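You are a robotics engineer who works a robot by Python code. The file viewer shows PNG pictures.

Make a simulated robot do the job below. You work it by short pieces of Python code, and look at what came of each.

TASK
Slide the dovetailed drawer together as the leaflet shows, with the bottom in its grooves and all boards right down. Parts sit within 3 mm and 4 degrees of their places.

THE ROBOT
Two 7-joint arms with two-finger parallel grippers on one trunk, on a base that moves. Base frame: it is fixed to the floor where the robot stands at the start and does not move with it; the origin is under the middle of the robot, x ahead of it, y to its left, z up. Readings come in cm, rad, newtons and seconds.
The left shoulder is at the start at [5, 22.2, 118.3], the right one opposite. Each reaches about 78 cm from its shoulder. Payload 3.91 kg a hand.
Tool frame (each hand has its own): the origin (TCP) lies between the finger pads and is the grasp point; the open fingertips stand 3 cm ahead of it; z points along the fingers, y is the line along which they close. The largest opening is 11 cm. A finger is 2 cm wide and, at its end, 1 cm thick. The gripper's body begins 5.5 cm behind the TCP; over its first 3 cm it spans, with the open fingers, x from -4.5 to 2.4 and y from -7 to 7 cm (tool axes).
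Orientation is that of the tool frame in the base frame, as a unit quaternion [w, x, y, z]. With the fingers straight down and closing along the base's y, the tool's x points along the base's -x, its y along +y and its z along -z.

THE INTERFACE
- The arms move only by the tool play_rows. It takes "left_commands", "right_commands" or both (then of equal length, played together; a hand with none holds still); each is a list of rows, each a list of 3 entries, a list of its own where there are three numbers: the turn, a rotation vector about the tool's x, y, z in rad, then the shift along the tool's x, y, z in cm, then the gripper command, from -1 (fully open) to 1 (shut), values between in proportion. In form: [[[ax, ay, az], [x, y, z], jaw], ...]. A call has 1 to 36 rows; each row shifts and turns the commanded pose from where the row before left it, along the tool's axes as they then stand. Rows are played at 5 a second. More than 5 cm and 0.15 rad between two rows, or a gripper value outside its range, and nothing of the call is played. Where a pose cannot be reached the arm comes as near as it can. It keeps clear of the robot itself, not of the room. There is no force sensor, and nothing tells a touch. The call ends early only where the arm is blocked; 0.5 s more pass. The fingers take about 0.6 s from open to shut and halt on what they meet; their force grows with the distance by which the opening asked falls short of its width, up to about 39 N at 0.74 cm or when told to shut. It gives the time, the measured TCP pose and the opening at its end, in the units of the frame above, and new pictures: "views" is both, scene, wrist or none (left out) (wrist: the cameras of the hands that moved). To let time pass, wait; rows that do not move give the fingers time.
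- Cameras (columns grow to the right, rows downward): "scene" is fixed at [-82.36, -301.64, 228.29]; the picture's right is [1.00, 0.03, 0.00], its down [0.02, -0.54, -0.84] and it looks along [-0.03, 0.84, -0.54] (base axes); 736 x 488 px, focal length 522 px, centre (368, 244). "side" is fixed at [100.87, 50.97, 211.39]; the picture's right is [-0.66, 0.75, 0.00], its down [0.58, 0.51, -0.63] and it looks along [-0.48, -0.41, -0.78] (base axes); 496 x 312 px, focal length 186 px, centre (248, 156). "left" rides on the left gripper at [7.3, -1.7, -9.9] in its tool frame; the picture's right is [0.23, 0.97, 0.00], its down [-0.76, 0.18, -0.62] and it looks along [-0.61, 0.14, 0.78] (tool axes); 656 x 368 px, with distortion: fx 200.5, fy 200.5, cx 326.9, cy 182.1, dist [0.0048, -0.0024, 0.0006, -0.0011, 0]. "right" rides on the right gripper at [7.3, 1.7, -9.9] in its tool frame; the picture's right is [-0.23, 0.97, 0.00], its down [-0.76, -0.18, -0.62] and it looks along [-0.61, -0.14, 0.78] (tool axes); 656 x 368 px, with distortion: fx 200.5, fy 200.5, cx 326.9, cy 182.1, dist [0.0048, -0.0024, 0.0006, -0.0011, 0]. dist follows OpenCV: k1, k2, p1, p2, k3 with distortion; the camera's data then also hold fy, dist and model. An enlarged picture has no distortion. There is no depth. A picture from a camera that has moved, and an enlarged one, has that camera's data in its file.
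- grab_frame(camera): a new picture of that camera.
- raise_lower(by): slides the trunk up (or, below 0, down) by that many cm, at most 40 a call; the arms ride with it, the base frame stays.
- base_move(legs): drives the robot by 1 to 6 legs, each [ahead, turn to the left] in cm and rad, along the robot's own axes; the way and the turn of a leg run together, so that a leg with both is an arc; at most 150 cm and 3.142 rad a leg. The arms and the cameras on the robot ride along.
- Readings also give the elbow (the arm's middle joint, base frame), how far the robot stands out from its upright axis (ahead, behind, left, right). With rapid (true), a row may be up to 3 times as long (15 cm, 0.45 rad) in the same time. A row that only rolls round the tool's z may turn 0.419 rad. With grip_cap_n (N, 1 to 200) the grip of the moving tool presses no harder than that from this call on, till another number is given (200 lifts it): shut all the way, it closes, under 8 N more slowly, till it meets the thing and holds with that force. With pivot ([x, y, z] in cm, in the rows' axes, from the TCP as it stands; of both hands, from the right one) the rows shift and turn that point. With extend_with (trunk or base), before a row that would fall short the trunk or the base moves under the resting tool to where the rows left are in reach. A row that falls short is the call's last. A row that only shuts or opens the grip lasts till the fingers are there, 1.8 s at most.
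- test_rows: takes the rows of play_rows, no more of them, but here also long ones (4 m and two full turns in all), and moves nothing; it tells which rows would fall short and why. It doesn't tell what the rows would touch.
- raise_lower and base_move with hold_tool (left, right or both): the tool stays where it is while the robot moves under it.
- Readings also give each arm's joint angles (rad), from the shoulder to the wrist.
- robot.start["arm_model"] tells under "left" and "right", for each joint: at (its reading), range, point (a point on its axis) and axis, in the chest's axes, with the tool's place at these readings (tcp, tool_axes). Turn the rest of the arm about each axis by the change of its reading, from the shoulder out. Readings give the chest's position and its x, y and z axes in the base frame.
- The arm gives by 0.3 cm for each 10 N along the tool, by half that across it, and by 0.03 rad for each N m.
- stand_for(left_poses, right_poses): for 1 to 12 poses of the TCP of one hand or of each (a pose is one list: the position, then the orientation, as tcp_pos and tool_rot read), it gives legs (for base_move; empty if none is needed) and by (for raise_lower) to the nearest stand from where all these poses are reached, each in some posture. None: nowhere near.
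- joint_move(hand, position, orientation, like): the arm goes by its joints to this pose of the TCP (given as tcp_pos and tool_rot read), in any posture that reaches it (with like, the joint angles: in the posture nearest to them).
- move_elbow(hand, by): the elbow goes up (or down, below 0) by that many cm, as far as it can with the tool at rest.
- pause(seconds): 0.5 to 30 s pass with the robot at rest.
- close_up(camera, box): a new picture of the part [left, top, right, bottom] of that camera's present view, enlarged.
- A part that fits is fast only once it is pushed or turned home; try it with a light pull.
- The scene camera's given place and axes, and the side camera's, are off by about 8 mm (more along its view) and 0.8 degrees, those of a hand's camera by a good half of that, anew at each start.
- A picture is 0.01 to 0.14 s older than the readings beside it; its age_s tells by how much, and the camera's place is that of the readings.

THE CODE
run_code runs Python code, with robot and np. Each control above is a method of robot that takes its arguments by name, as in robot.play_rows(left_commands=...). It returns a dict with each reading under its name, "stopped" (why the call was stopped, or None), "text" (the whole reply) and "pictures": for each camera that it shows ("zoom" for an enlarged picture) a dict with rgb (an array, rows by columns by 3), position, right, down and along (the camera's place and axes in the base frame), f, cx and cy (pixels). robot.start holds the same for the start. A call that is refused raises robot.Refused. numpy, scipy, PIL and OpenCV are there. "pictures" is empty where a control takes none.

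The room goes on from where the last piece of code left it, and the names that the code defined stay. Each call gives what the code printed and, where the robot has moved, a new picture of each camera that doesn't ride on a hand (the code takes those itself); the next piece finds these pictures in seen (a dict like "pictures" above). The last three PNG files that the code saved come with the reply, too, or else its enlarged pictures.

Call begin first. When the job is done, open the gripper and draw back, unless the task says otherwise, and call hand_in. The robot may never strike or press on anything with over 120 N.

Request:
begin()

```text
The code runs in /workdir/runs/start0.
time_s: 0.0
left_tcp_pos: [30.73, 15.21, 113.93]
left_tool_rot: [0.001, -0.001, 1.0, 0.0]
left_width: 11.01
left_joint angles: [1.922, 0.826, -1.381, 2.192, -1.107, 1.78, -1.7]
left_elbow: [25.16, 42.94, 126.29]
right_tcp_pos: [38.98, -10.53, 110.86]
right_tool_rot: [0.0, 0.0, 1.0, 0.0]
right_width: 10.98
right_joint angles: [1.656, 0.574, -1.283, 1.881, -1.395, 1.866, -1.796]
right_elbow: [30.8, -36.78, 120.78]
trunk travel left (down, up): [-42.5, 5.7]
robot x, y, heading: [-0.05, 0.34, -0.001]
stands out: [43.5, 29.3, 49.1, 43.2]
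chest position: [0.01, 0.0, 118.27]
chest axes: [[1.0, 0.0, 0.0], [0.0, 1.0, 0.0], [0.0, 0.0, 1.0]]
at 0 s; pictures: scene, side
```

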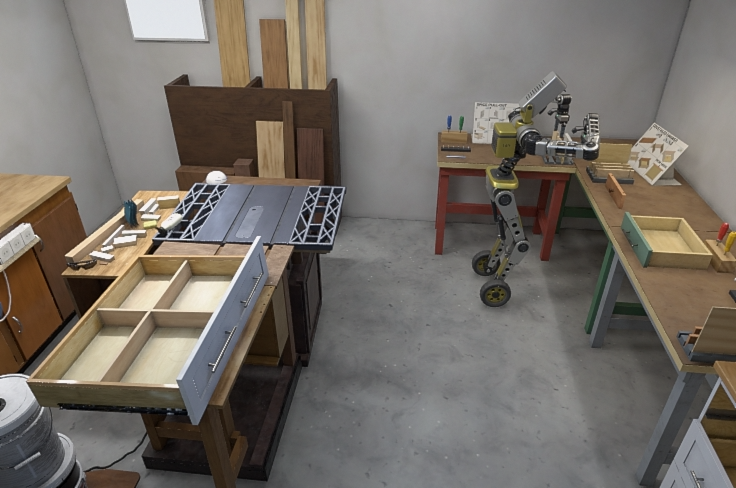

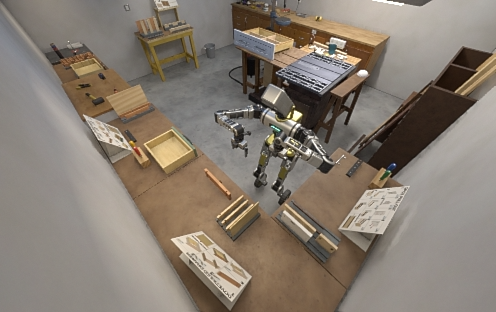

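```python
from PIL import Image
import cv2
def save(p,name):
    Image.fromarray(np.asarray(p['rgb']).astype(np.uint8)).save(name)
print(robot.start.keys())
r=robot.close_up(camera='side',box=[150,150,330,312]); save(r['pictures']['zoom'],'a.png')
print(r['text'])
r=robot.grab_frame(camera='left'); save(r['pictures']['left'],'l.png')
print({k:v for k,v in r['pictures']['left'].items() if k!='rgb'})
r=robot.grab_frame(camera='right'); save(r['pictures']['right'],'r.png')
print(robot.start['arm_model'])
```

```text
dict_keys(['stopped', 'text', 'time_s', 'left_tcp_pos', 'left_tool_rot', 'left_width', 'left_joint angles', 'left_elbow', 'right_tcp_pos', 'right_tool_rot', 'right_width', 'right_joint angles', 'right_elbow', 'trunk travel left (down, up)', 'robot x, y, heading', 'stands out', 'chest position', 'chest axes', 'pictures', 'arm_model'])
1.93 times; it has an f, cx and cy of its own
{'position': array([ 23.14,  13.61, 123.89]), 'right': array([-2.274e-01,  9.737e-01,  4.000e-04]), 'down': array([0.7617, 0.1777, 0.6231]), 'along': array([ 0.6067,  0.1421, -0.7821]), 'f': 200.5, 'cx': 326.9, 'cy': 182.1, 'fy': 200.5, 'dist': array([ 0.0048, -0.0024,  0.0006, -0.0011,  0.    ]), 'model': 'radial', 'age_s': 0.119}
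{'left': {'at': [1.92196, 0.82572, -1.38108, 2.19266, -1.10741, 1.78058, -1.69925], 'range': [[-1.15192, 2.96706], [-0.40143, 2.56563], [-2.56563, 2.56563], [0.03491, 2.51327], [-2.86234, 2.86234], [-2.00713, 2.00713], [-3.00197, 3.00197]], 'point': [[5.0, 15.78, 0.0], [5.0, 22.22, 0.0], [10.68, 28.79, 2.08], [25.17, 42.77, 7.79], [28.1, 34.25, 10.6], [30.59, 15.26, 14.71], [30.59, 15.26, 9.21]], 'axis': [[0.0, -1.0, 0.0], [-0.344, 0.0, 0.939], [-0.6367, -0.735, -0.2333], [0.468, -0.1278, -0.8745], [-0.1272, 0.9694, -0.2098], [0.9915, 0.1302, 0.0004], [-0.0006, 0.0016, 1.0]], 'slides': [False, False, False, False, False, False, False], 'tcp': [30.6, 15.23, -4.29], 'tool_axes': [[-1.0, -0.0022, -0.0006], [-0.0022, 1.0, -0.0016], [0.0006, -0.0016, -1.0]]}, 'right': {'at': [1.65562, 0.57456, -1.28212, 1.88199, -1.39382, 1.86541, -1.79682], 'range': [[-1.15192, 2.96706], [-0.40143, 2.56563], [-2.56563, 2.56563], [0.03491, 2.51327], [-2.86234, 2.86234], [-2.00713, 2.00713], [-3.00197, 3.00197]], 'point': [[5.0, -15.78, 0.0], [5.0, -22.22, 0.0], [12.47, -27.08, 0.63], [30.88, -36.79, 2.77], [34.76, -28.74, 5.78], [38.98, -10.48, 11.47], [38.97, -10.48, 5.97]], 'axis': [[0.0, -1.0, 0.0], [0.0847, 0.0, -0.9964], [0.8364, -0.5435, 0.0711], [-0.2354, -0.239, 0.9421], [0.2152, 0.9324, 0.2903], [-0.9744, 0.2248, 0.0005], [-0.0005, 0.0001, -1.0]], 'slides': [False, False, False, False, False, False, False], 'tcp': [38.97, -10.48, -7.53], 'tool_axes': [[-1.0, 0.0008, 0.0005], [0.0008, 1.0, 0.0001], [-0.0005, 0.0001, -1.0]]}}
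at 0 s; pictures: a.png, l.png, r.png
```

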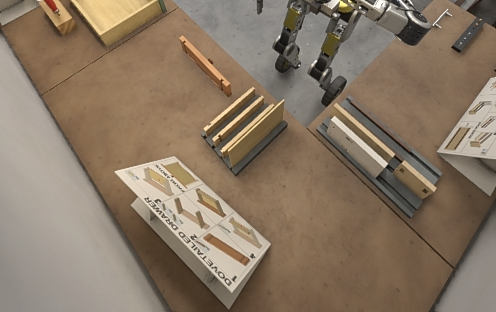

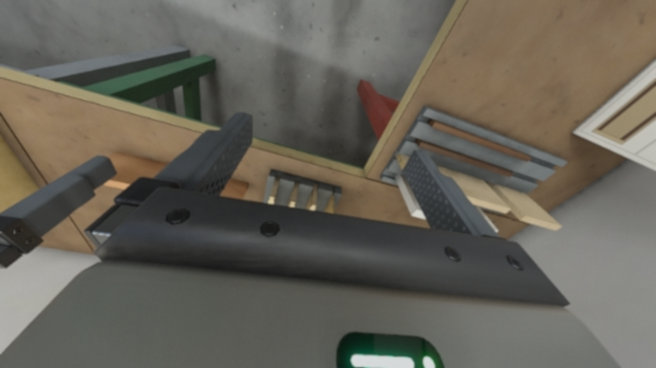

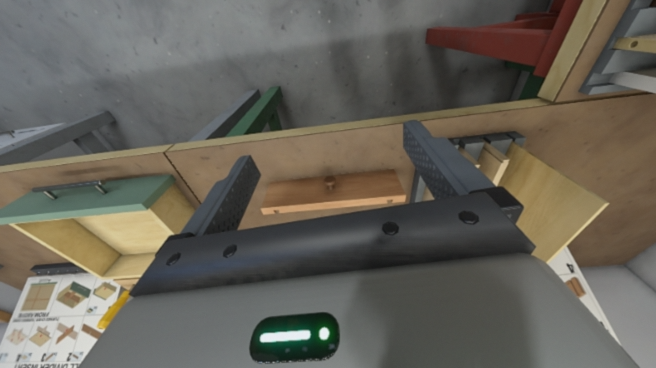

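```python
r=robot.close_up(camera='scene',box=[615,110,705,195]); save(r['pictures']['zoom'],'a.png'); print(r['text'])
r=robot.close_up(camera='side',box=[170,228,256,312]); p=r['pictures']['zoom']; save(p,'b.png');print(r['text'])
r=robot.close_up(camera='side',box=[190,160,275,245]); p=r['pictures']['zoom']; save(p,'c.png');print(r['text'])
```

```text
5.74 times; it has an f, cx and cy of its own
3.71 times; it has an f, cx and cy of its own
3.67 times; it has an f, cx and cy of its own
at 0 s; pictures: a.png, b.png, c.png
```

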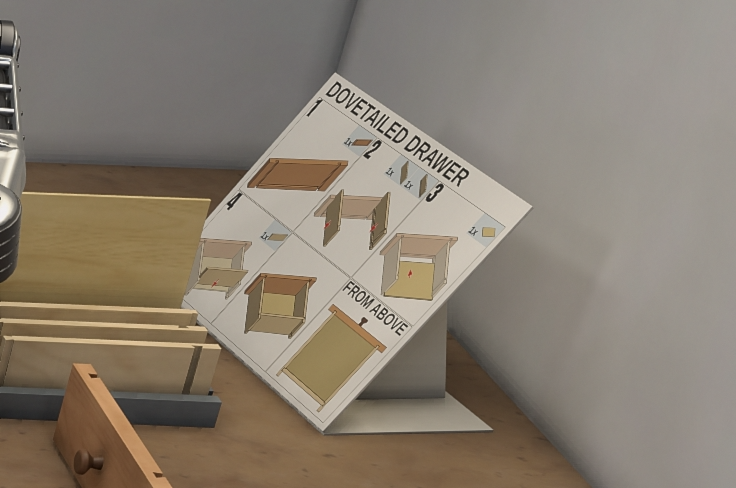

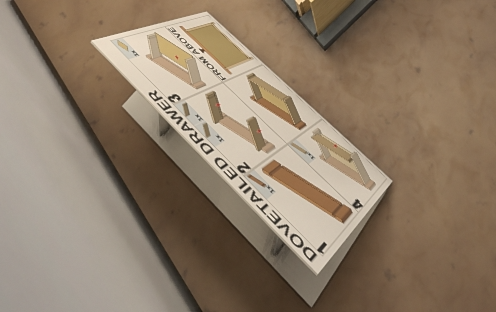

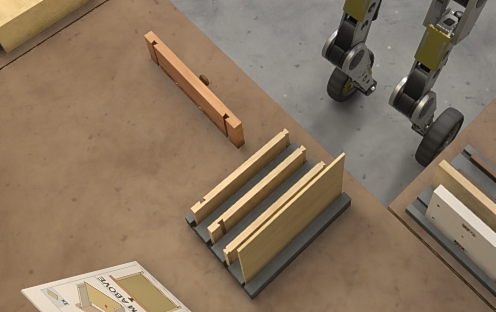

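```python
from scipy.spatial.transform import Rotation as Rot
def ray(p,u,v):
    x=(u-p['cx'])/p['f']; y=(v-p['cy'])/p.get('fy',p['f'])
    if 'dist' in p and p['dist'] is not None and np.any(p['dist']):
        K=np.array([[p['f'],0,p['cx']],[0,p.get('fy',p['f']),p['cy']],[0,0,1]])
        x,y=cv2.undistortPoints(np.array([[[u,v]]],float),K,np.array(p['dist']))[0,0]
    d=np.array(p['along'])+x*np.array(p['right'])+y*np.array(p['down'])
    return np.array(p['position'],float),d/np.linalg.norm(d)
def onz(p,u,v,z):
    o,d=ray(p,u,v); return o+d*(z-o[2])/d[2]
def onplane(p,u,v,ax,val):
    o,d=ray(p,u,v); return o+d*(val-o[ax])/d[ax]
def proj(p,X):
    X=np.atleast_2d(np.array(X,float))-np.array(p['position'])
    c=np.stack([X@np.array(p['right']),X@np.array(p['down']),X@np.array(p['along'])],1)
    K=np.array([[p['f'],0,p['cx']],[0,p.get('fy',p['f']),p['cy']],[0,0,1]])
    dist=np.array(p['dist'],float) if ('dist' in p and p['dist'] is not None) else np.zeros(5)
    return cv2.projectPoints(c.reshape(-1,1,3),np.zeros(3),np.zeros(3),K,dist)[0].reshape(-1,2)
def tri(obs):
    A=np.zeros((3,3));b=np.zeros(3);R=[]
    for p,u,v in obs:
        o,d=ray(p,u,v);M=np.eye(3)-np.outer(d,d);A+=M;b+=M@o;R.append((o,M))
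    X=np.linalg.solve(A,b)
    return X,[round(float(np.linalg.norm(M@(X-o))),2) for o,M in R]
np.set_printoptions(precision=3,suppress=True,linewidth=160)
r=robot.close_up(camera='scene',box=[615,110,705,195]); sA=r['pictures']['zoom']
print({k:v for k,v in sA.items() if k!='rgb'})
src=np.float32([[335,72],[533,207],[324,433],[182,301]])
H=cv2.getPerspectiveTransform(src,np.float32([[0,0],[1200,0],[1200,900],[0,900]]))
Image.fromarray(cv2.warpPerspective(sA['rgb'],H,(1200,900),flags=cv2.INTER_CUBIC)).save('a.png')
r=robot.close_up(camera='side',box=[190,160,275,245]); sC=r['pictures']['zoom']
r=robot.close_up(camera='scene',box=[570,130,660,220]); sB=r['pictures']['zoom'];save(sB,'b.png')
r=robot.close_up(camera='side',box=[170,228,256,312]); sD=r['pictures']['zoom']
print(tri([(sA,335,72),(sD,316,275)]),tri([(sA,533,207),(sD,92,41)]),tri([(sA,324,433),(sD,207,12)]))
print(tri([(sA,209,199),(sC,238,251)]))
```

```text
{'position': array([ -82.36, -301.64,  228.29]), 'right': array([1.   , 0.032, 0.   ]), 'down': array([ 0.017, -0.539, -0.842]), 'along': array([-0.027,  0.842, -0.539]), 'f': 2993.8, 'cx': -1308.4, 'cy': 769.3, 'age_s': 0.094}
(array([102.411,  45.297, 107.156]), [2.23, 2.23]) (array([104.843,   3.171, 107.742]), [1.96, 1.96]) (array([89.827,  1.988, 81.27 ]), [1.67, 1.67])
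(array([ 79.364,  20.451, 100.828]), [1.89, 1.89])
at 0 s; pictures: a.png, b.png
```

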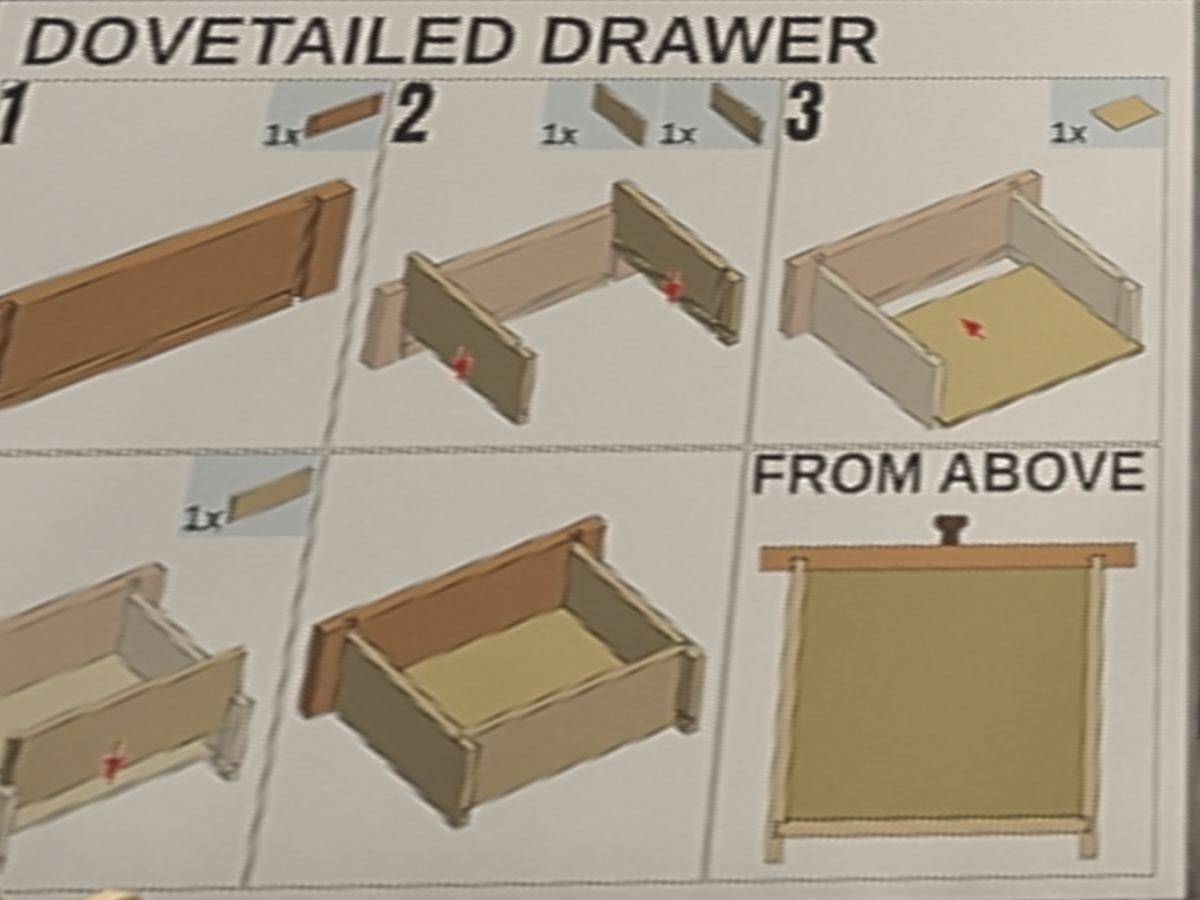

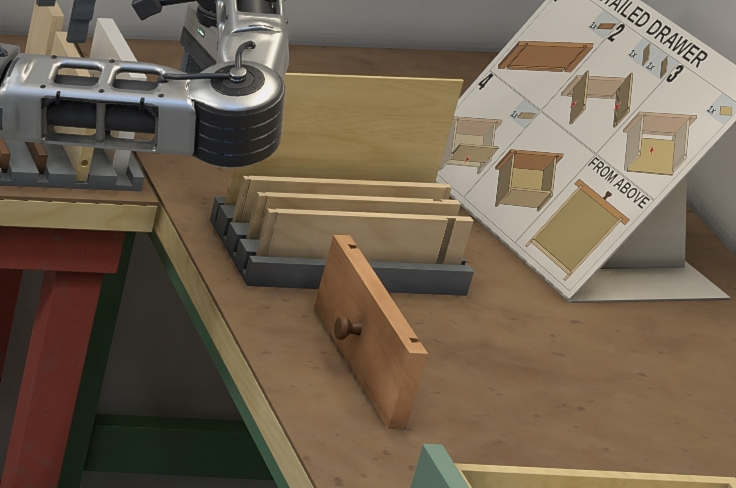

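```python
def R_of(q): return Rot.from_quat([q[1],q[2],q[3],q[0]]).as_matrix()
def q_of(R):
    q=Rot.from_matrix(R).as_quat(); return [q[3],q[0],q[1],q[2]]
pr=robot.grab_frame(camera='right'); cur=pr
print(pr.keys())
pR=pr['pictures']['right']
print('front near top',tri([(sB,426,352),(sC,151,31)]),tri([(sB,350,236),(sC,241,122)]))
print('front corner bottom',tri([(sB,404,429),(sC,156,63)]))
print('side A top',tri([(sB,472,218),(sC,191,211)]),tri([(sB,270,209),(sC,287,129)]))
print('bottom top',tri([(sB,462,79),(sC,238,251)]))
print('rack',tri([(sB,473,272),(sC,184,216)]))
for u,v in [(262,210),(403,196),(262,190),(400,171),(330,182)]:
    print(u,v,onz(pR,u,v,88),onz(pR,u,v,80))
r=robot.close_up(camera='right',box=[240,130,440,240]); save(r['pictures']['zoom'],'a.png')
r=robot.close_up(camera='right',box=[400,110,620,250]); save(r['pictures']['zoom'],'b.png')
```

```text
dict_keys(['stopped', 'text', 'taken', 'pictures'])
front near top (array([ 57.642, -29.969,  90.472]), [0.79, 0.79]) (array([60.33 , -0.203, 90.049]), [0.74, 0.74])
front corner bottom (array([ 58.821, -28.864,  80.483]), [1.25, 1.25])
side A top (array([77.913,  5.886, 89.623]), [1.88, 1.88]) (array([54.651,  7.678, 89.465]), [1.4, 1.4])
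bottom top (array([ 79.375,  20.466, 100.883]), [1.89, 1.89])
rack (array([78.521,  3.412, 83.919]), [1.8, 1.8])
262 210 [ 61.65  -31.406  88.   ] [ 69.003 -36.959  80.   ]
403 196 [64.648  0.748 88.   ] [72.735  3.069 80.   ]
262 190 [ 55.915 -28.781  88.   ] [ 61.864 -33.69   80.   ]
400 171 [57.568  0.157 88.   ] [63.922  2.333 80.   ]
330 182 [ 57.115 -14.071  88.   ] [ 63.358 -15.379  80.   ]
at 0 s; pictures: a.png, b.png
```

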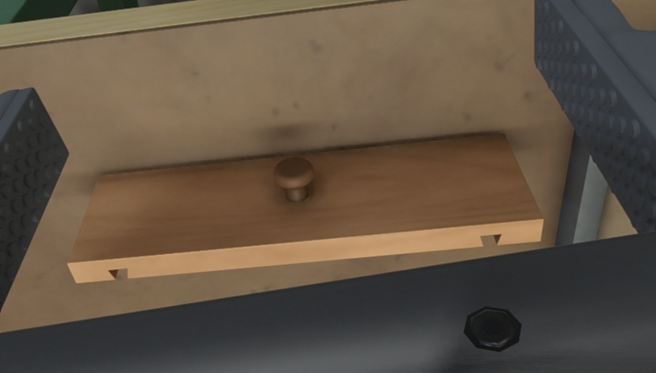

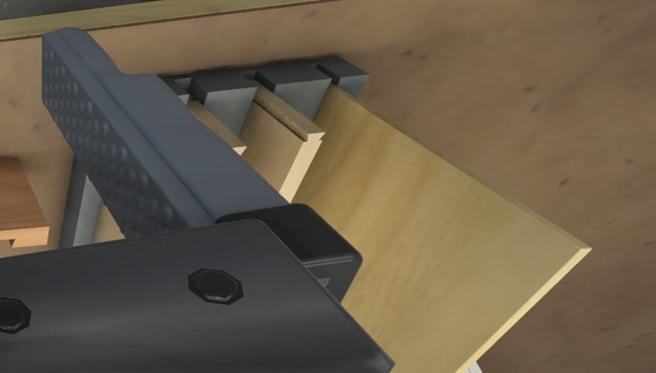

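```python
import pickle,time
ST={}
def upd(r):
    for k,v in r.items():
        if k not in('pictures','text'): ST[k]=v
    return r
upd(robot.start)
JAW={'left':-1.0,'right':-1.0}
def pose(h): return np.array(ST[h+'_tcp_pos'],float),R_of(ST[h+'_tool_rot'])
CMD={h:pose(h) for h in('left','right')}
D0=np.diag([-1.,1,-1])
def Rz(a): return Rot.from_euler('z',a,degrees=True).as_matrix()
def Ry(a): return Rot.from_euler('y',a,degrees=True).as_matrix()
def Rx(a): return Rot.from_euler('x',a,degrees=True).as_matrix()
def nsteps(a,b,step,astep):
    return int(max(1,np.ceil(np.linalg.norm(b[0]-a[0])/step-1e-9),np.ceil(Rot.from_matrix(a[1].T@b[1]).magnitude()/astep-1e-9)))
def interp(a,b,n):
    rv=Rot.from_matrix(a[1].T@b[1]).as_rotvec()
    return [(a[0]+(b[0]-a[0])*i/n,a[1]@Rot.from_rotvec(rv*i/n).as_matrix()) for i in range(1,n+1)]
def torows(a,path,jaw):
    rows=[]
    for i,b in enumerate(path):
        j=jaw[i] if hasattr(jaw,'__len__') else jaw
        rows.append([Rot.from_matrix(a[1].T@b[1]).as_rotvec().tolist(),(a[1].T@(b[0]-a[0])).tolist(),float(j)]); a=b
    return rows
def show(hs=('left','right')):
    for h in hs:
        p,R=pose(h)
        print(h,'p',p,'z',R[:,2],'y',R[:,1],'w',ST[h+'_width'],'| err',p-CMD[h][0],np.degrees(Rot.from_matrix(R@CMD[h][1].T).as_rotvec()))
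def test(h,*tg):
    a=pose(h);path=[]
    for b in tg:
        b=(np.array(b[0],float),b[1]); path+=interp(a,b,nsteps(a,b,12,0.35)); a=b
    r=robot.test_rows(**{h+'_commands':torows(pose(h),path,JAW[h])}); print(r['text']); return r
def go(left=None,right=None,step=3.0,astep=0.12,quiet=False,**kw):
    tg={h:(np.array(t[0],float),np.array(t[1])) for h,t in(('left',left),('right',right)) if t is not None}
    n=max(nsteps(CMD[h],tg[h],step,astep) for h in tg)
    paths={h:interp(CMD[h],tg[h],n) for h in tg}
    for i in range(0,n,36):
        args={h+'_commands':torows(CMD[h],paths[h][i:i+36],JAW[h]) for h in tg}
        r=upd(robot.play_rows(**args,**kw))
        for h in tg: CMD[h]=paths[h][i:i+36][-1]
        if r['stopped']:
            print('STOPPED',r['stopped']); print(r['text']); show(tg)
            for h in tg: CMD[h]=pose(h)
            raise RuntimeError('stopped')
    if not quiet: show(tg)
    return r
r=test('right',([58,-15,112],D0))
r=test('left',([55,15,116],D0))
```

```text
every row is in reach
every row is in reach
at 0 s; pictures: scene, side
```

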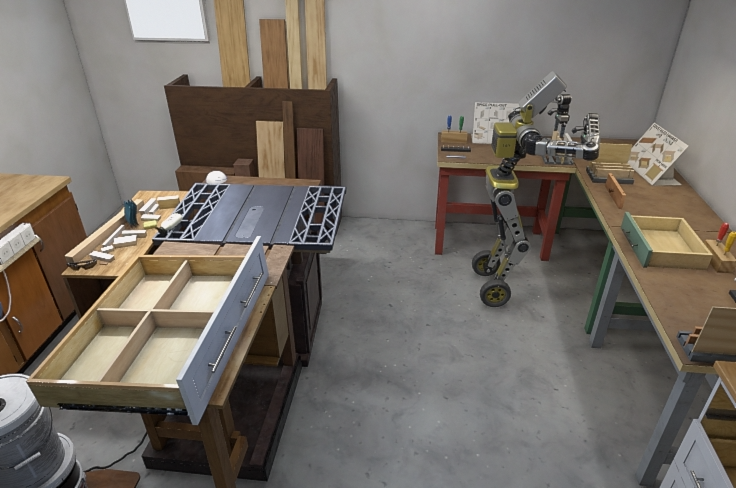

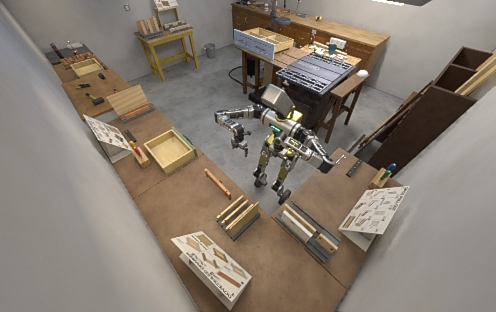

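```python
go(left=([58,16,114],D0),right=([60,-18,106],D0))
LOG=[]
def grab(c,name=None):
    p=robot.grab_frame(camera=c)['pictures'][c]
    if c in('left','right'): p['tool']=pose(c); p['hand']=c
    LOG.append(p)
    if name: save(p,name)
    return p
def zoom(c,box,name=None):
    p=robot.close_up(camera=c,box=[int(b) for b in box])['pictures']['zoom']
    if c in('left','right'): p['tool']=pose(c); p['hand']=c
    LOG.append(p)
    if name: save(p,name)
    return p
L1=grab('left','l.png');R1=grab('right','r.png')
print(ST)
```

```text
left p [ 57.86  16.13 114.02] z [-0.002 -0.    -1.   ] y [-0.002  1.     0.   ] w 11.01 | err [-0.14  0.13  0.02] [-0.     0.115  0.115]
right p [ 59.97 -18.19 105.96] z [-0.004  0.    -1.   ] y [0. 1. 0.] w 10.98 | err [-0.03 -0.19 -0.04] [0.    0.229 0.   ]
{'stopped': None, 'time_s': 2.5, 'left_tcp_pos': [57.86, 16.13, 114.02], 'left_tool_rot': [-0.001, -0.001, 1.0, 0.0], 'left_width': 11.01, 'left_joint angles': [1.847, 0.297, -1.58, 0.827, -1.419, 1.803, -2.592], 'left_elbow': [32.81, 28.9, 126.23], 'right_tcp_pos': [59.97, -18.19, 105.96], 'right_tool_rot': [-0.002, 0.0, 1.0, 0.0], 'right_width': 10.98, 'right_joint angles': [1.663, 0.314, -1.499, 0.791, -1.576, 1.707, -2.662], 'right_elbow': [33.74, -29.76, 121.03], 'trunk travel left (down, up)': [-42.5, 5.7], 'robot x, y, heading': [-0.05, 0.34, -0.001], 'stands out': [64.6, 29.3, 35.1, 35.7], 'chest position': [-0.0, -0.01, 118.23], 'chest axes': [[1.0, 0.0, 0.0001], [0.0, 1.0, 0.0001], [-0.0001, -0.0001, 1.0]], 'arm_model': {'left': {'at': [1.92196, 0.82572, -1.38108, 2.19266, -1.10741, 1.78058, -1.69925], 'range': [[-1.15192, 2.96706], [-0.40143, 2.56563], [-2.56563, 2.56563], [0.03491, 2.51327], [-2.86234, 2.86234], [-2.00713, 2.00713], [-3.00197, 3.00197]], 'point': [[5.0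, 15.78, 0.0], [5.0, 22.22, 0.0], [10.68, 28.79, 2.08], [25.17, 42.77, 7.79], [28.1, 34.25, 10.6], [30.59, 15.26, 14.71], [30.59, 15.26, 9.21]], 'axis': [[0.0, -1.0, 0.0], [-0.344, 0.0, 0.939], [-0.6367, -0.735, -0.2333], [0.468, -0.1278, -0.8745], [-0.1272, 0.9694, -0.2098], [0.9915, 0.1302, 0.0004], [-0.0006, 0.0016, 1.0]], 'slides': [False, False, False, False, False, False, False], 'tcp': [30.6, 15.23, -4.29], 'tool_axes': [[-1.0, -0.0022, -0.0006], [-0.0022, 1.0, -0.0016], [0.0006, -0.0016, -1.0]]}, 'right': {'at': [1.65562, 0.57456, -1.28212, 1.88199, -1.39382, 1.86541, -1.79682], 'range': [[-1.15192, 2.96706], [-0.40143, 2.56563], [-2.56563, 2.56563], [0.03491, 2.51327], [-2.86234, 2.86234], [-2.00713, 2.00713], [-3.00197, 3.00197]], 'point': [[5.0, -15.78, 0.0], [5.0, -22.22, 0.0], [12.47, -27.08, 0.63], [30.88, -36.79, 2.77], [34.76, -28.74, 5.78], [38.98, -10.48, 11.47], [38.97, -10.48, 5.97]], 'axis': [[0.0, -1.0, 0.0], [0.0847, 0.0, -0.9964], [0.8364, -0.5435, 0.0711], [-0.2354, -0.239, 0.9421], [0.2152, 0.9324, 0.2903], [-0.9744, 0.2248, 0.0005], [-0.0005, 0.0001, -1.0]], 'slides': [False, False, False, False, False, False, False], 'tcp': [38.97, -10.48, -7.53], 'tool_axes': [[-1.0, 0.0008, 0.0005], [0.0008, 1.0, 0.0001], [-0.0005, 0.0001, -1.0]]}}, "left joints allow a turn about the tool's z of": [0.349, -5.585], "right joints allow a turn about the tool's z of": [5.585, -0.349]}
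at 2 s; pictures: scene, side, l.png, r.png
```

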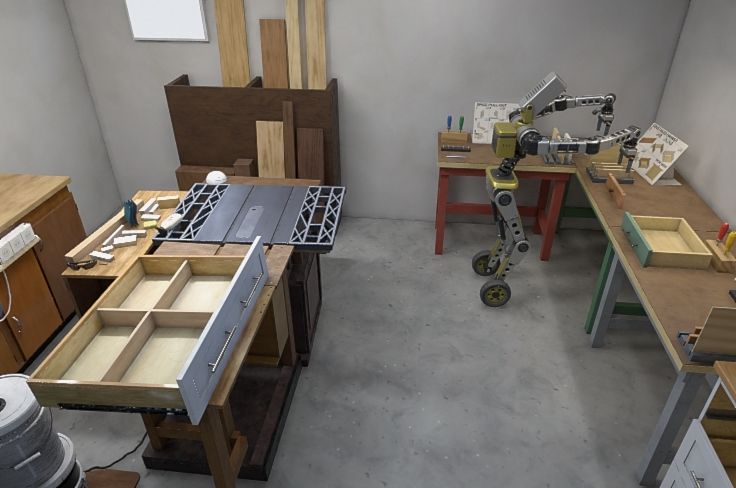

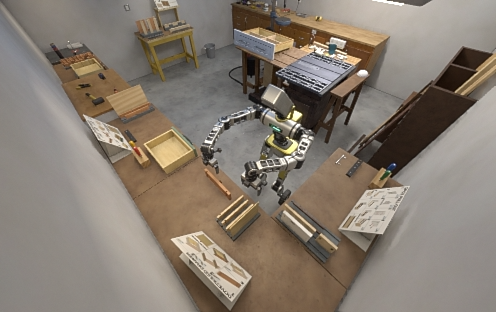

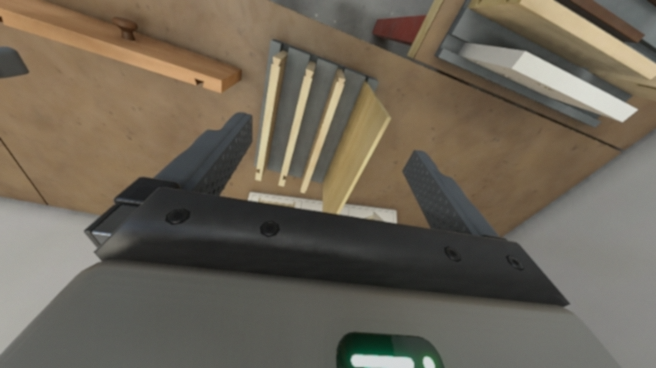

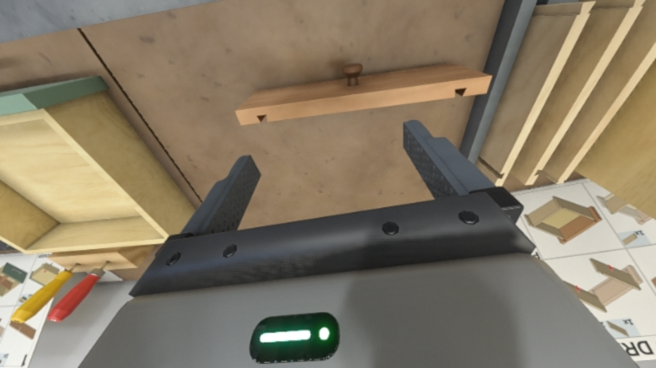

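```python
ST.pop('arm_model',None)
zL1=zoom('left',[230,30,410,200],'a.png')
zR1=zoom('right',[225,40,505,150],'b.png')
zR2=zoom('right',[460,0,656,200],'c.png')
```

```text
at 2 s; pictures: a.png, b.png, c.png
```

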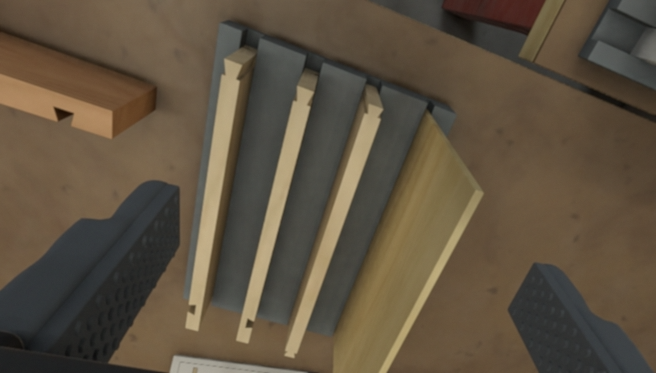

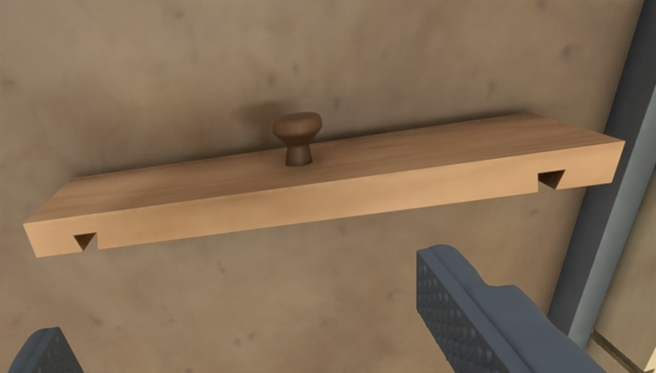

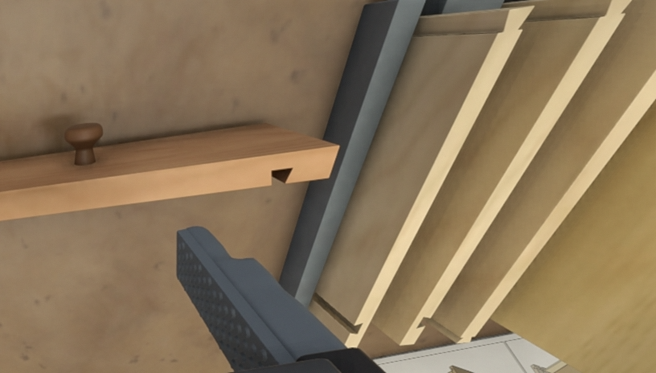

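```python
S=grab('side');SC=grab('scene')
print('R1')
for u,v in [(0,42),(78,27),(215,0),(100,75),(108,92),(190,222),(200,205)]: print((u,v),onz(R1,u,v,80))
print('L1')
for u,v in [(270,0),(410,56),(438,0),(620,146),(272,40),(378,82),(255,172)]: print((u,v),onz(L1,u,v,80))
print('side')
for u,v in [(270,217),(338,148),(195,150),(130,195),(168,175),(197,155),(322,266)]: print((u,v),onz(S,u,v,80))
print('scene')
for u,v in [(437,163),(575,168),(620,255),(680,368)]: print((u,v),onz(SC,u,v,80))
print('wheels',onz(SC,495,305,0),onz(SC,484,274,0),onz(S,260,186,0),onz(S,282,204,0))
print('front',tri([(R1,236,111),(pR,261,209)]),tri([(R1,491,76),(pR,404,196)]))
zoom('scene',[430,60,650,320],'a.png');
```

```text
R1
(0, 42) [ 43.689 -63.756  80.   ]
(78, 27) [ 45.077 -50.735  80.   ]
(215, 0) [ 46.972 -30.263  80.   ]
(100, 75) [ 50.803 -53.214  80.   ]
(108, 92) [ 53.208 -54.231  80.   ]
(190, 222) [ 85.375 -61.939  80.   ]
(200, 205) [ 80.293 -55.418  80.   ]
L1
(270, 0) [49.745  4.751 80.   ]
(410, 56) [51.604 30.674 80.   ]
(438, 0) [43.435 31.4   80.   ]
(620, 146) [56.82  90.084 80.   ]
(272, 40) [55.068  5.396 80.   ]
(378, 82) [57.148 26.545 80.   ]
(255, 172) [85.584  2.758 80.   ]
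side
(270, 217) [52.604 29.847 80.   ]
(338, 148) [-42.69   38.365  80.   ]
(195, 150) [ 47.56  -61.281  80.   ]
(130, 195) [110.212 -62.658  80.   ]
(168, 175) [ 80.14  -56.338  80.   ]
(197, 155) [ 50.201 -55.108  80.   ]
(322, 266) [56.183 72.361 80.   ]
scene
(437, 163) [-45.218  35.732  80.   ]
(575, 168) [48.25  30.397 80.   ]
(620, 255) [ 39.044 -76.519  80.   ]
(680, 368) [  32.905 -154.732   80.   ]
wheels [ -4.256 -20.203  -0.   ] [-6.194 15.943  0.   ] [ -1.041 -17.321   0.   ] [ 0.818 18.305  0.   ]
front (array([ 58.388, -29.209,  91.182]), [0.06, 0.06]) (array([61.06 , -0.06 , 91.666]), [0.07, 0.07])
at 2 s; pictures: a.png
```

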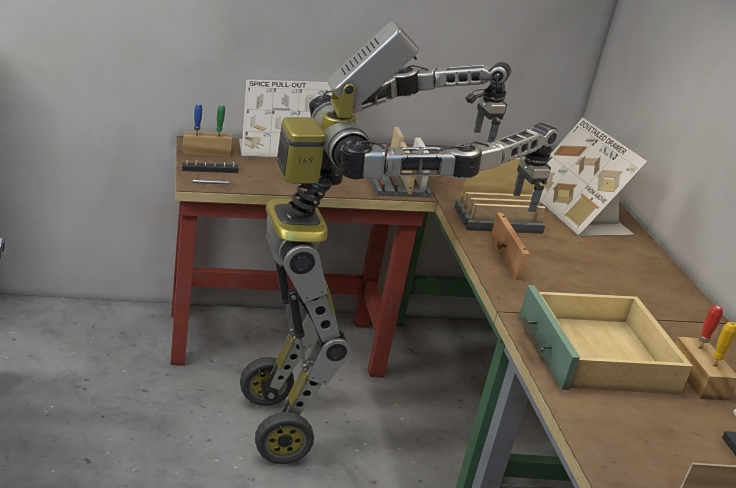

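```python
go(left=([45,24,118],D0),right=([45,-18,108],D0))
r=upd(robot.base_move(legs=[[17,0]])); print(r['text'])
CMD={h:pose(h) for h in('left','right')}
R2=grab('right','r.png'); L2=grab('left','l.png')
print(proj(R2,[[58.388,-29.209,91.182],[61.06,-0.06,91.666]]))
```

```text
left p [ 44.85  24.05 117.75] z [ 0.002 -0.002 -1.   ] y [-0.002  1.    -0.002] w 11.01 | err [-0.15  0.05 -0.25] [-0.115 -0.115  0.115]
right p [ 44.93 -17.82 107.73] z [ 0.  0. -1.] y [0.002 1.    0.   ] w 10.98 | err [-0.07  0.18 -0.27] [ 0.     0.    -0.115]
time_s: 6.1
left_tcp_pos: [61.98, 24.05, 117.9]
left_tool_rot: [0.0, -0.002, 1.0, -0.001]
left_width: 11.01
left_joint angles: [2.04, 0.817, -1.623, 1.585, -1.237, 1.852, -2.332]
left_elbow: [41.54, 42.52, 128.21]
right_tcp_pos: [61.99, -17.83, 107.81]
right_tool_rot: [0.0, -0.001, 1.0, -0.001]
right_width: 10.98
right_joint angles: [1.693, 0.738, -1.454, 1.731, -1.449, 1.752, -2.133]
right_elbow: [45.34, -40.6, 121.58]
trunk travel left (down, up): [-42.6, 5.6]
robot x, y, heading: [17.08, -0.18, 0.001]
stands out: [49.7, 29.3, 48.9, 47.2]
chest position: [17.11, 0.11, 118.31]
chest axes: [[1.0, 0.0017, -0.0004], [-0.0017, 1.0, 0.0], [0.0004, 0.0, 1.0]]
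[[230.673  89.058]
 [483.365  51.283]]
at 6 s; pictures: scene, side, r.png, l.png
```

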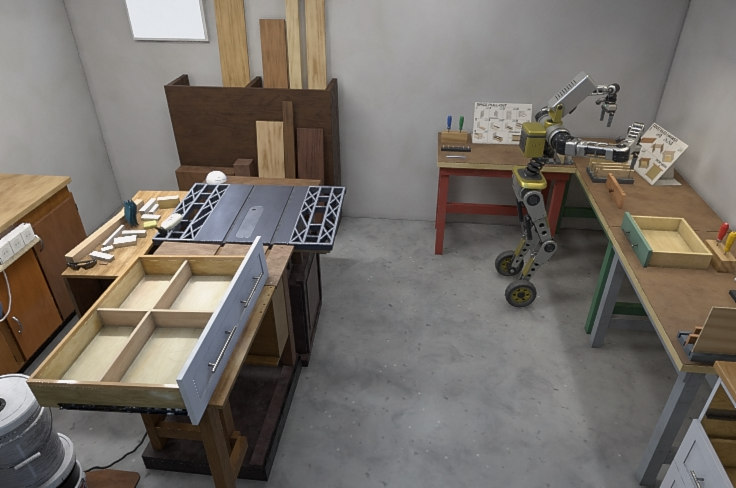

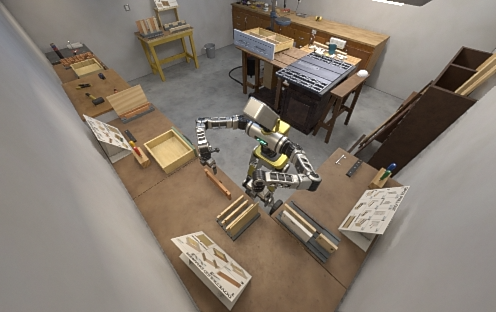

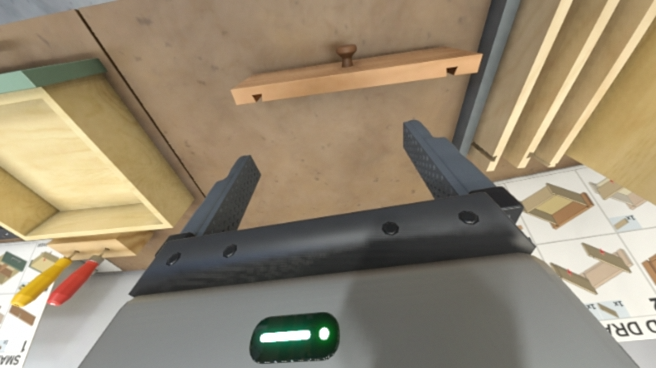

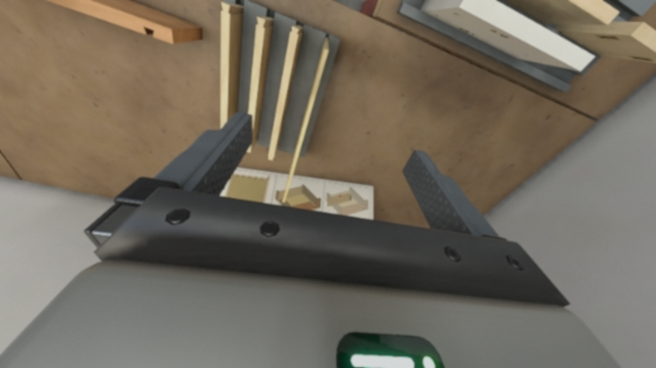

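```python
t=time.time()
z=zoom('right',[200,20,364,112]); print({k:v for k,v in z.items() if k not in('rgb','tool')},z['rgb'].shape,time.time()-t)
z=zoom('right',[364,20,528,112]); print({k:v for k,v in z.items() if k not in('rgb','tool')},z['rgb'].shape,time.time()-t)
def hires(c,box=(0,0,656,276),s=4,name=None):
    w,h=656//s,368//s
    x0,y0,x1,y1=[int(b) for b in box]
    x0=max(0,x0);y0=max(0,y0);x1=min(656,x1);y1=min(368,y1)
    xs=sorted(set(min(x,656-w) for x in range(x0,x1,w))); ys=sorted(set(min(y,368-h) for y in range(y0,y1,h)))
    tiles=[robot.close_up(camera=c,box=[x,y,x+w,y+h])['pictures']['zoom'] for y in ys for x in xs]
    t0=tiles[0]; f=t0['f']
    W=int(round(t0['cx']-tiles[-1]['cx']))+t0['rgb'].shape[1]; Hh=int(round(t0['cy']-tiles[-1]['cy']))+t0['rgb'].shape[0]
    img=np.zeros((Hh,W,3),np.uint8)
    for t in tiles:
        dx=t0['cx']-t['cx'];dy=t0['cy']-t['cy']; ix=int(round(dx));iy=int(round(dy))
        a=t['rgb']
        if abs(dx-ix)>0.11 or abs(dy-iy)>0.11:
            a=cv2.warpAffine(a,np.float32([[1,0,dx-ix],[0,1,dy-iy]]),a.shape[1::-1],borderMode=cv2.BORDER_REPLICATE)
        img[iy:iy+a.shape[0],ix:ix+a.shape[1]]=a[:Hh-iy,:W-ix]
    p={k:v for k,v in t0.items() if k!='rgb'}; p['rgb']=img; p['hand']=c; p['tool']=pose(c)
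    if name: save(p,name)
    return p
t=time.time(); h=hires('right',(164,0,656,184),4,'a.png'); print(h['rgb'].shape, time.time()-t)
```

```text
{'position': array([ 54.83, -16.12, 117.75]), 'right': array([ 0.227,  0.974, -0.002]), 'down': array([ 0.763, -0.176,  0.622]), 'along': array([ 0.605, -0.143, -0.783]), 'f': 803.7, 'cx': 506.6, 'cy': 651.4, 'age_s': 0.127, 'hand': 'right'} (373, 656, 3) 0.8254222869873047
{'position': array([ 54.83, -16.12, 117.75]), 'right': array([ 0.227,  0.974, -0.002]), 'down': array([ 0.763, -0.176,  0.622]), 'along': array([ 0.605, -0.143, -0.783]), 'f': 798.8, 'cx': -148.2, 'cy': 649.9, 'age_s': 0.127, 'hand': 'right'} (373, 656, 3) 1.877272129058838
(744, 1951, 3) 5.1120076179504395
at 6 s; pictures: a.png
```

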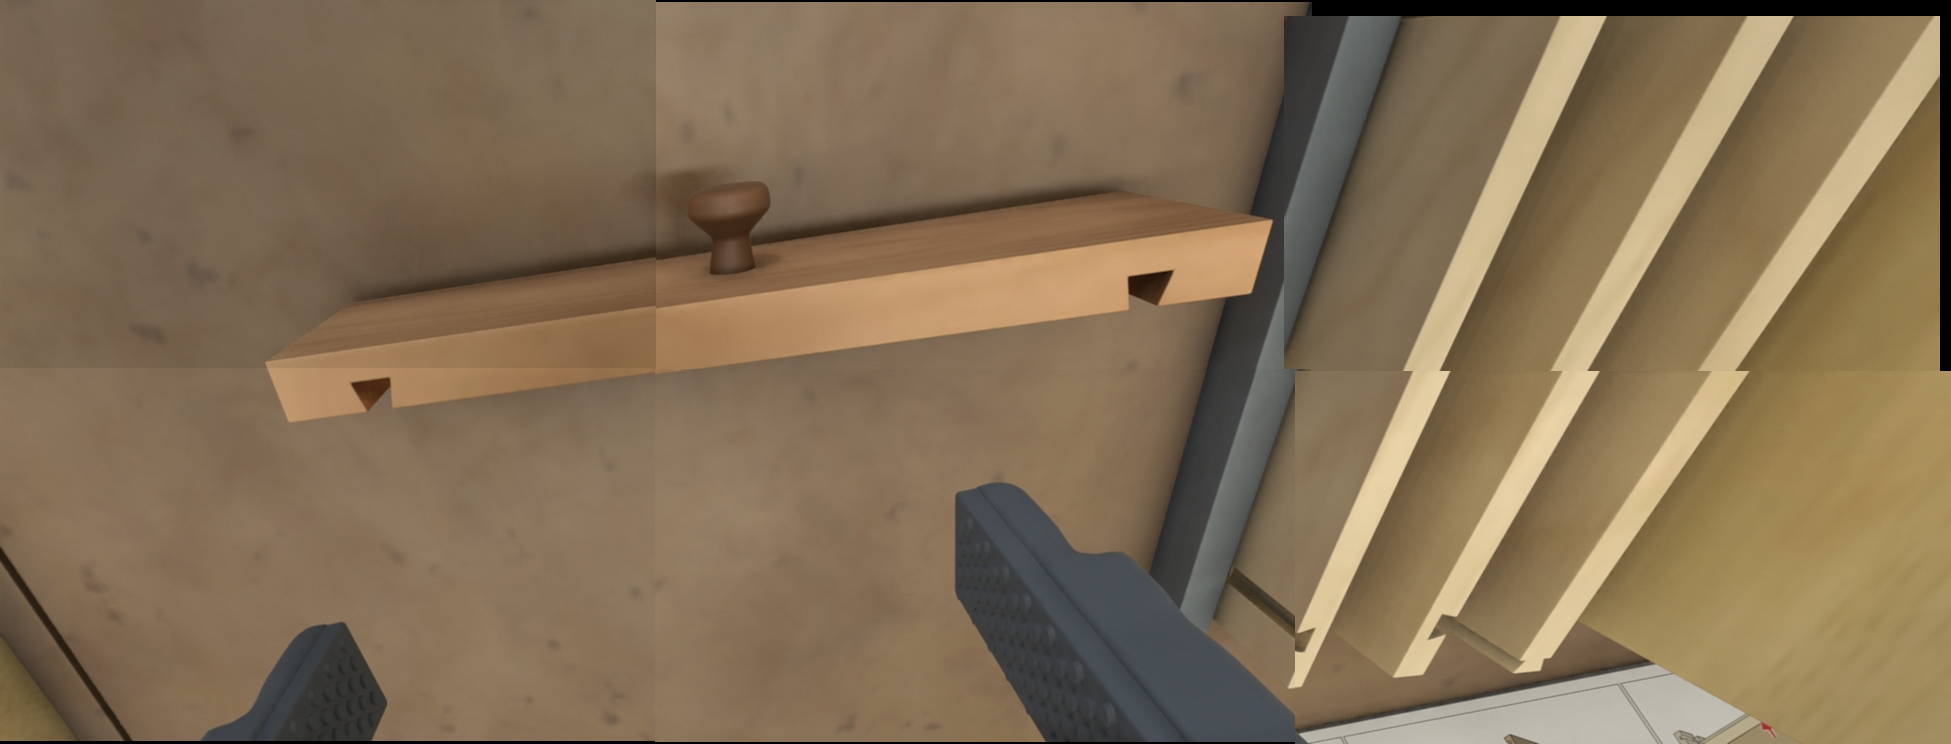

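```python
MOUNT={}
for c,p in(('right',R2),('left',L2)):
    tp,tR=p['tool']; Rc=np.stack([p['right'],p['down'],p['along']],1)
    MOUNT[c]=(tR.T@(p['position']-tp),tR.T@Rc); print(c,MOUNT[c])
def camnow(c):
    tp,tR=pose(c); Rc=tR@MOUNT[c][1]
    return dict(position=tp+tR@MOUNT[c][0],right=Rc[:,0],down=Rc[:,1],along=Rc[:,2],f=200.5,cx=326.9,cy=182.1,hand=c)
def zat(c,X,s=6,name=None):
    u,v=proj(camnow(c),X)[0]; w,h=int(np.ceil(656/s)),int(np.ceil(368/s))
    x=int(np.clip(u-w/2,0,656-w)); y=int(np.clip(v-h/2,0,368-h))
    return zoom(c,[x,y,x+w,y+h],name)
def lookpose(c,target,dist,R,uv=(328,95)):
    d=MOUNT[c][1]@np.array([(uv[0]-326.9)/200.5,(uv[1]-182.1)/200.5,1]); d/=np.linalg.norm(d)
    return np.array(target,float)-R@(MOUNT[c][0]+dist*d),R
FA=np.array([59.4,-27.5,91.4]);FB=np.array([61.8,-1.8,91.4]);FC=(FA+FB)/2
CAL=[]
def calview(c,ps):
    go(**{c:ps},step=4,astep=0.14,quiet=True)
    full=grab(c)
    vs=[zat(c,X,5) for X in(FA,FB)]
    CAL.append(dict(hand=c,full=full,views=vs,tool=pose(c))); show([c])
P=[lookpose('right',FC,22,D0),lookpose('right',FC,24,Ry(-20)@D0),lookpose('right',FC,32,Ry(20)@D0),lookpose('right',FC,30,Rz(-45)@D0),
   lookpose('right',FC,36,Rz(-90)@D0),lookpose('right',FC,30,Rz(-135)@D0),lookpose('right',FC,22,Rz(-180)@D0),lookpose('right',FC,26,Ry(-20)@Rz(-180)@D0)]
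for p in P: print(p[0])
test('right',*P[:4]);
```

```text
right (array([ 7.157,  1.704, -9.943]), array([[-0.229, -0.763, -0.605],
       [ 0.973, -0.179, -0.143],
       [ 0.   , -0.622,  0.783]]))
left (array([ 7.447, -1.65 , -9.847]), array([[ 0.228, -0.762, -0.606],
       [ 0.974,  0.178,  0.143],
       [-0.001, -0.623,  0.782]]))
[ 62.207 -15.154 102.711]
[ 57.107 -15.044 104.222]
[ 66.913 -14.608 111.421]
[ 60.262 -14.407 110.44 ]
[ 60.861 -12.726 116.237]
[ 60.843 -14.312 110.44 ]
[ 58.993 -14.146 102.711]
[ 54.847 -14.365 105.456]
every row is in reach
at 6 s; pictures: scene, side
```

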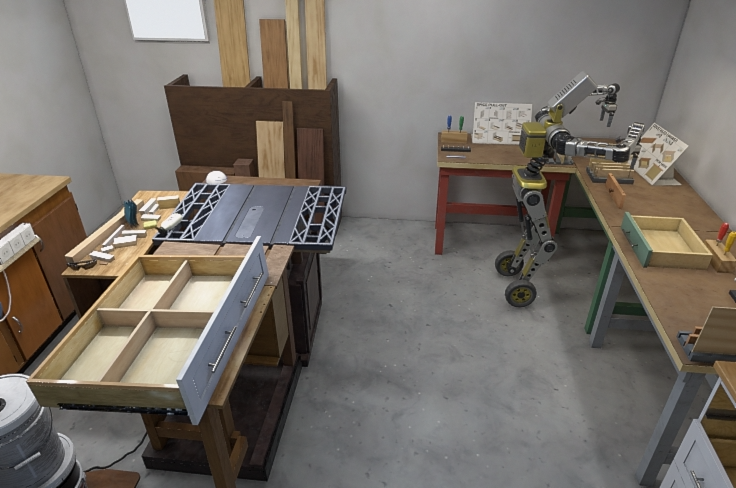

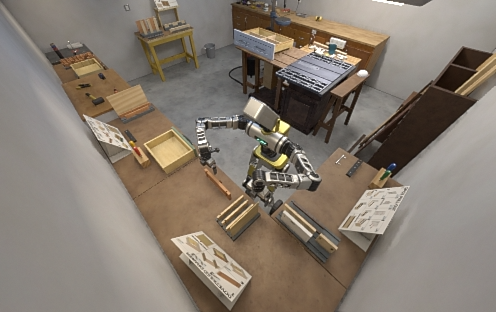

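```python
def calview(c,ps):
    go(**{c:ps},step=4,astep=0.14,quiet=True)
    full=grab(c)
    vs=[zat(c,X,5) for X in(FA,FB)]
    CAL.append(dict(hand=c,full=full,views=vs,tool=pose(c),cmd=CMD[c])); show([c])
    tp,tR=pose(c); print('   cam in tool',tR.T@(full['position']-tp),' in cmd',CMD[c][1].T@(full['position']-CMD[c][0]))
for p in P: calview('right',p)
def sheet(ps,name,cols=3,w=437):
    ims=[cv2.resize(p['rgb'] if isinstance(p,dict) else p,(w,int(w*368/656)),interpolation=cv2.INTER_AREA) for p in ps]
    while len(ims)%cols: ims.append(ims[0]*0)
    Image.fromarray(np.vstack([np.hstack(ims[i:i+cols]) for i in range(0,len(ims),cols)])).save(name)
sheet([c['full'] for c in CAL],'a.png')
```

```text
right p [ 62.13 -15.17 102.92] z [ 0.    -0.002 -1.   ] y [-0.002  1.    -0.002] w 10.98 | err [-0.077 -0.016  0.209] [-0.115 -0.     0.115]
   cam in tool [ 7.367  1.715 -9.893]  in cmd [  7.447   1.704 -10.099]
right p [ 57.21 -15.02 104.24] z [ 0.343  0.009 -0.939] y [0.   1.   0.01] w 10.98 | err [0.103 0.024 0.018] [ 0.584 -0.036 -0.013]
   cam in tool [ 7.407  1.747 -9.899]  in cmd [ 7.304  1.704 -9.893]
right p [ 66.89 -14.66 111.43] z [-0.344  0.003 -0.939] y [-0.003  1.     0.005] w 10.98 | err [-0.023 -0.052  0.009] [0.265 0.149 0.186]
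   cam in tool [ 7.251  1.736 -9.996]  in cmd [  7.258   1.618 -10.021]
right p [ 60.48 -14.5  110.51] z [ 0.002  0.004 -1.   ] y [0.711 0.704 0.004] w 10.98 | err [ 0.218 -0.093  0.07 ] [ 0.212 -0.088 -0.284]
   cam in tool [ 7.47   1.831 -9.902]  in cmd [ 7.226  1.919 -9.99 ]
right p [ 60.91 -12.76 116.16] z [ 0.     0.006 -1.   ] y [ 1.    -0.001 -0.   ] w 10.98 | err [ 0.049 -0.034 -0.077] [ 0.324  0.    -0.081]
   cam in tool [  7.38    1.86  -10.038]  in cmd [  7.286   1.919 -10.003]
right p [ 60.7  -14.33 110.43] z [ 0.002  0.001 -1.   ] y [ 0.706 -0.708  0.001] w 10.98 | err [-0.143 -0.018 -0.01 ] [ 0.044 -0.106 -0.078]
   cam in tool [ 7.438  1.801 -9.935]  in cmd [ 7.304  1.714 -9.94 ]
right p [ 59.03 -14.16 102.8 ] z [ 0.004 -0.    -1.   ] y [-0.006 -1.    -0.   ] w 10.98 | err [ 0.037 -0.014  0.089] [ 0.    -0.229 -0.344]
   cam in tool [ 7.27   1.747 -9.731]  in cmd [ 7.257  1.804 -9.849]
right p [ 54.89 -14.34 105.57] z [ 0.345  0.011 -0.939] y [ 0.006 -1.    -0.009] w 10.98 | err [0.043 0.025 0.114] [ 0.525 -0.169  0.325]
   cam in tool [ 7.41   1.611 -9.993]  in cmd [  7.464   1.675 -10.09 ]
at 18 s; pictures: scene, side, a.png
```

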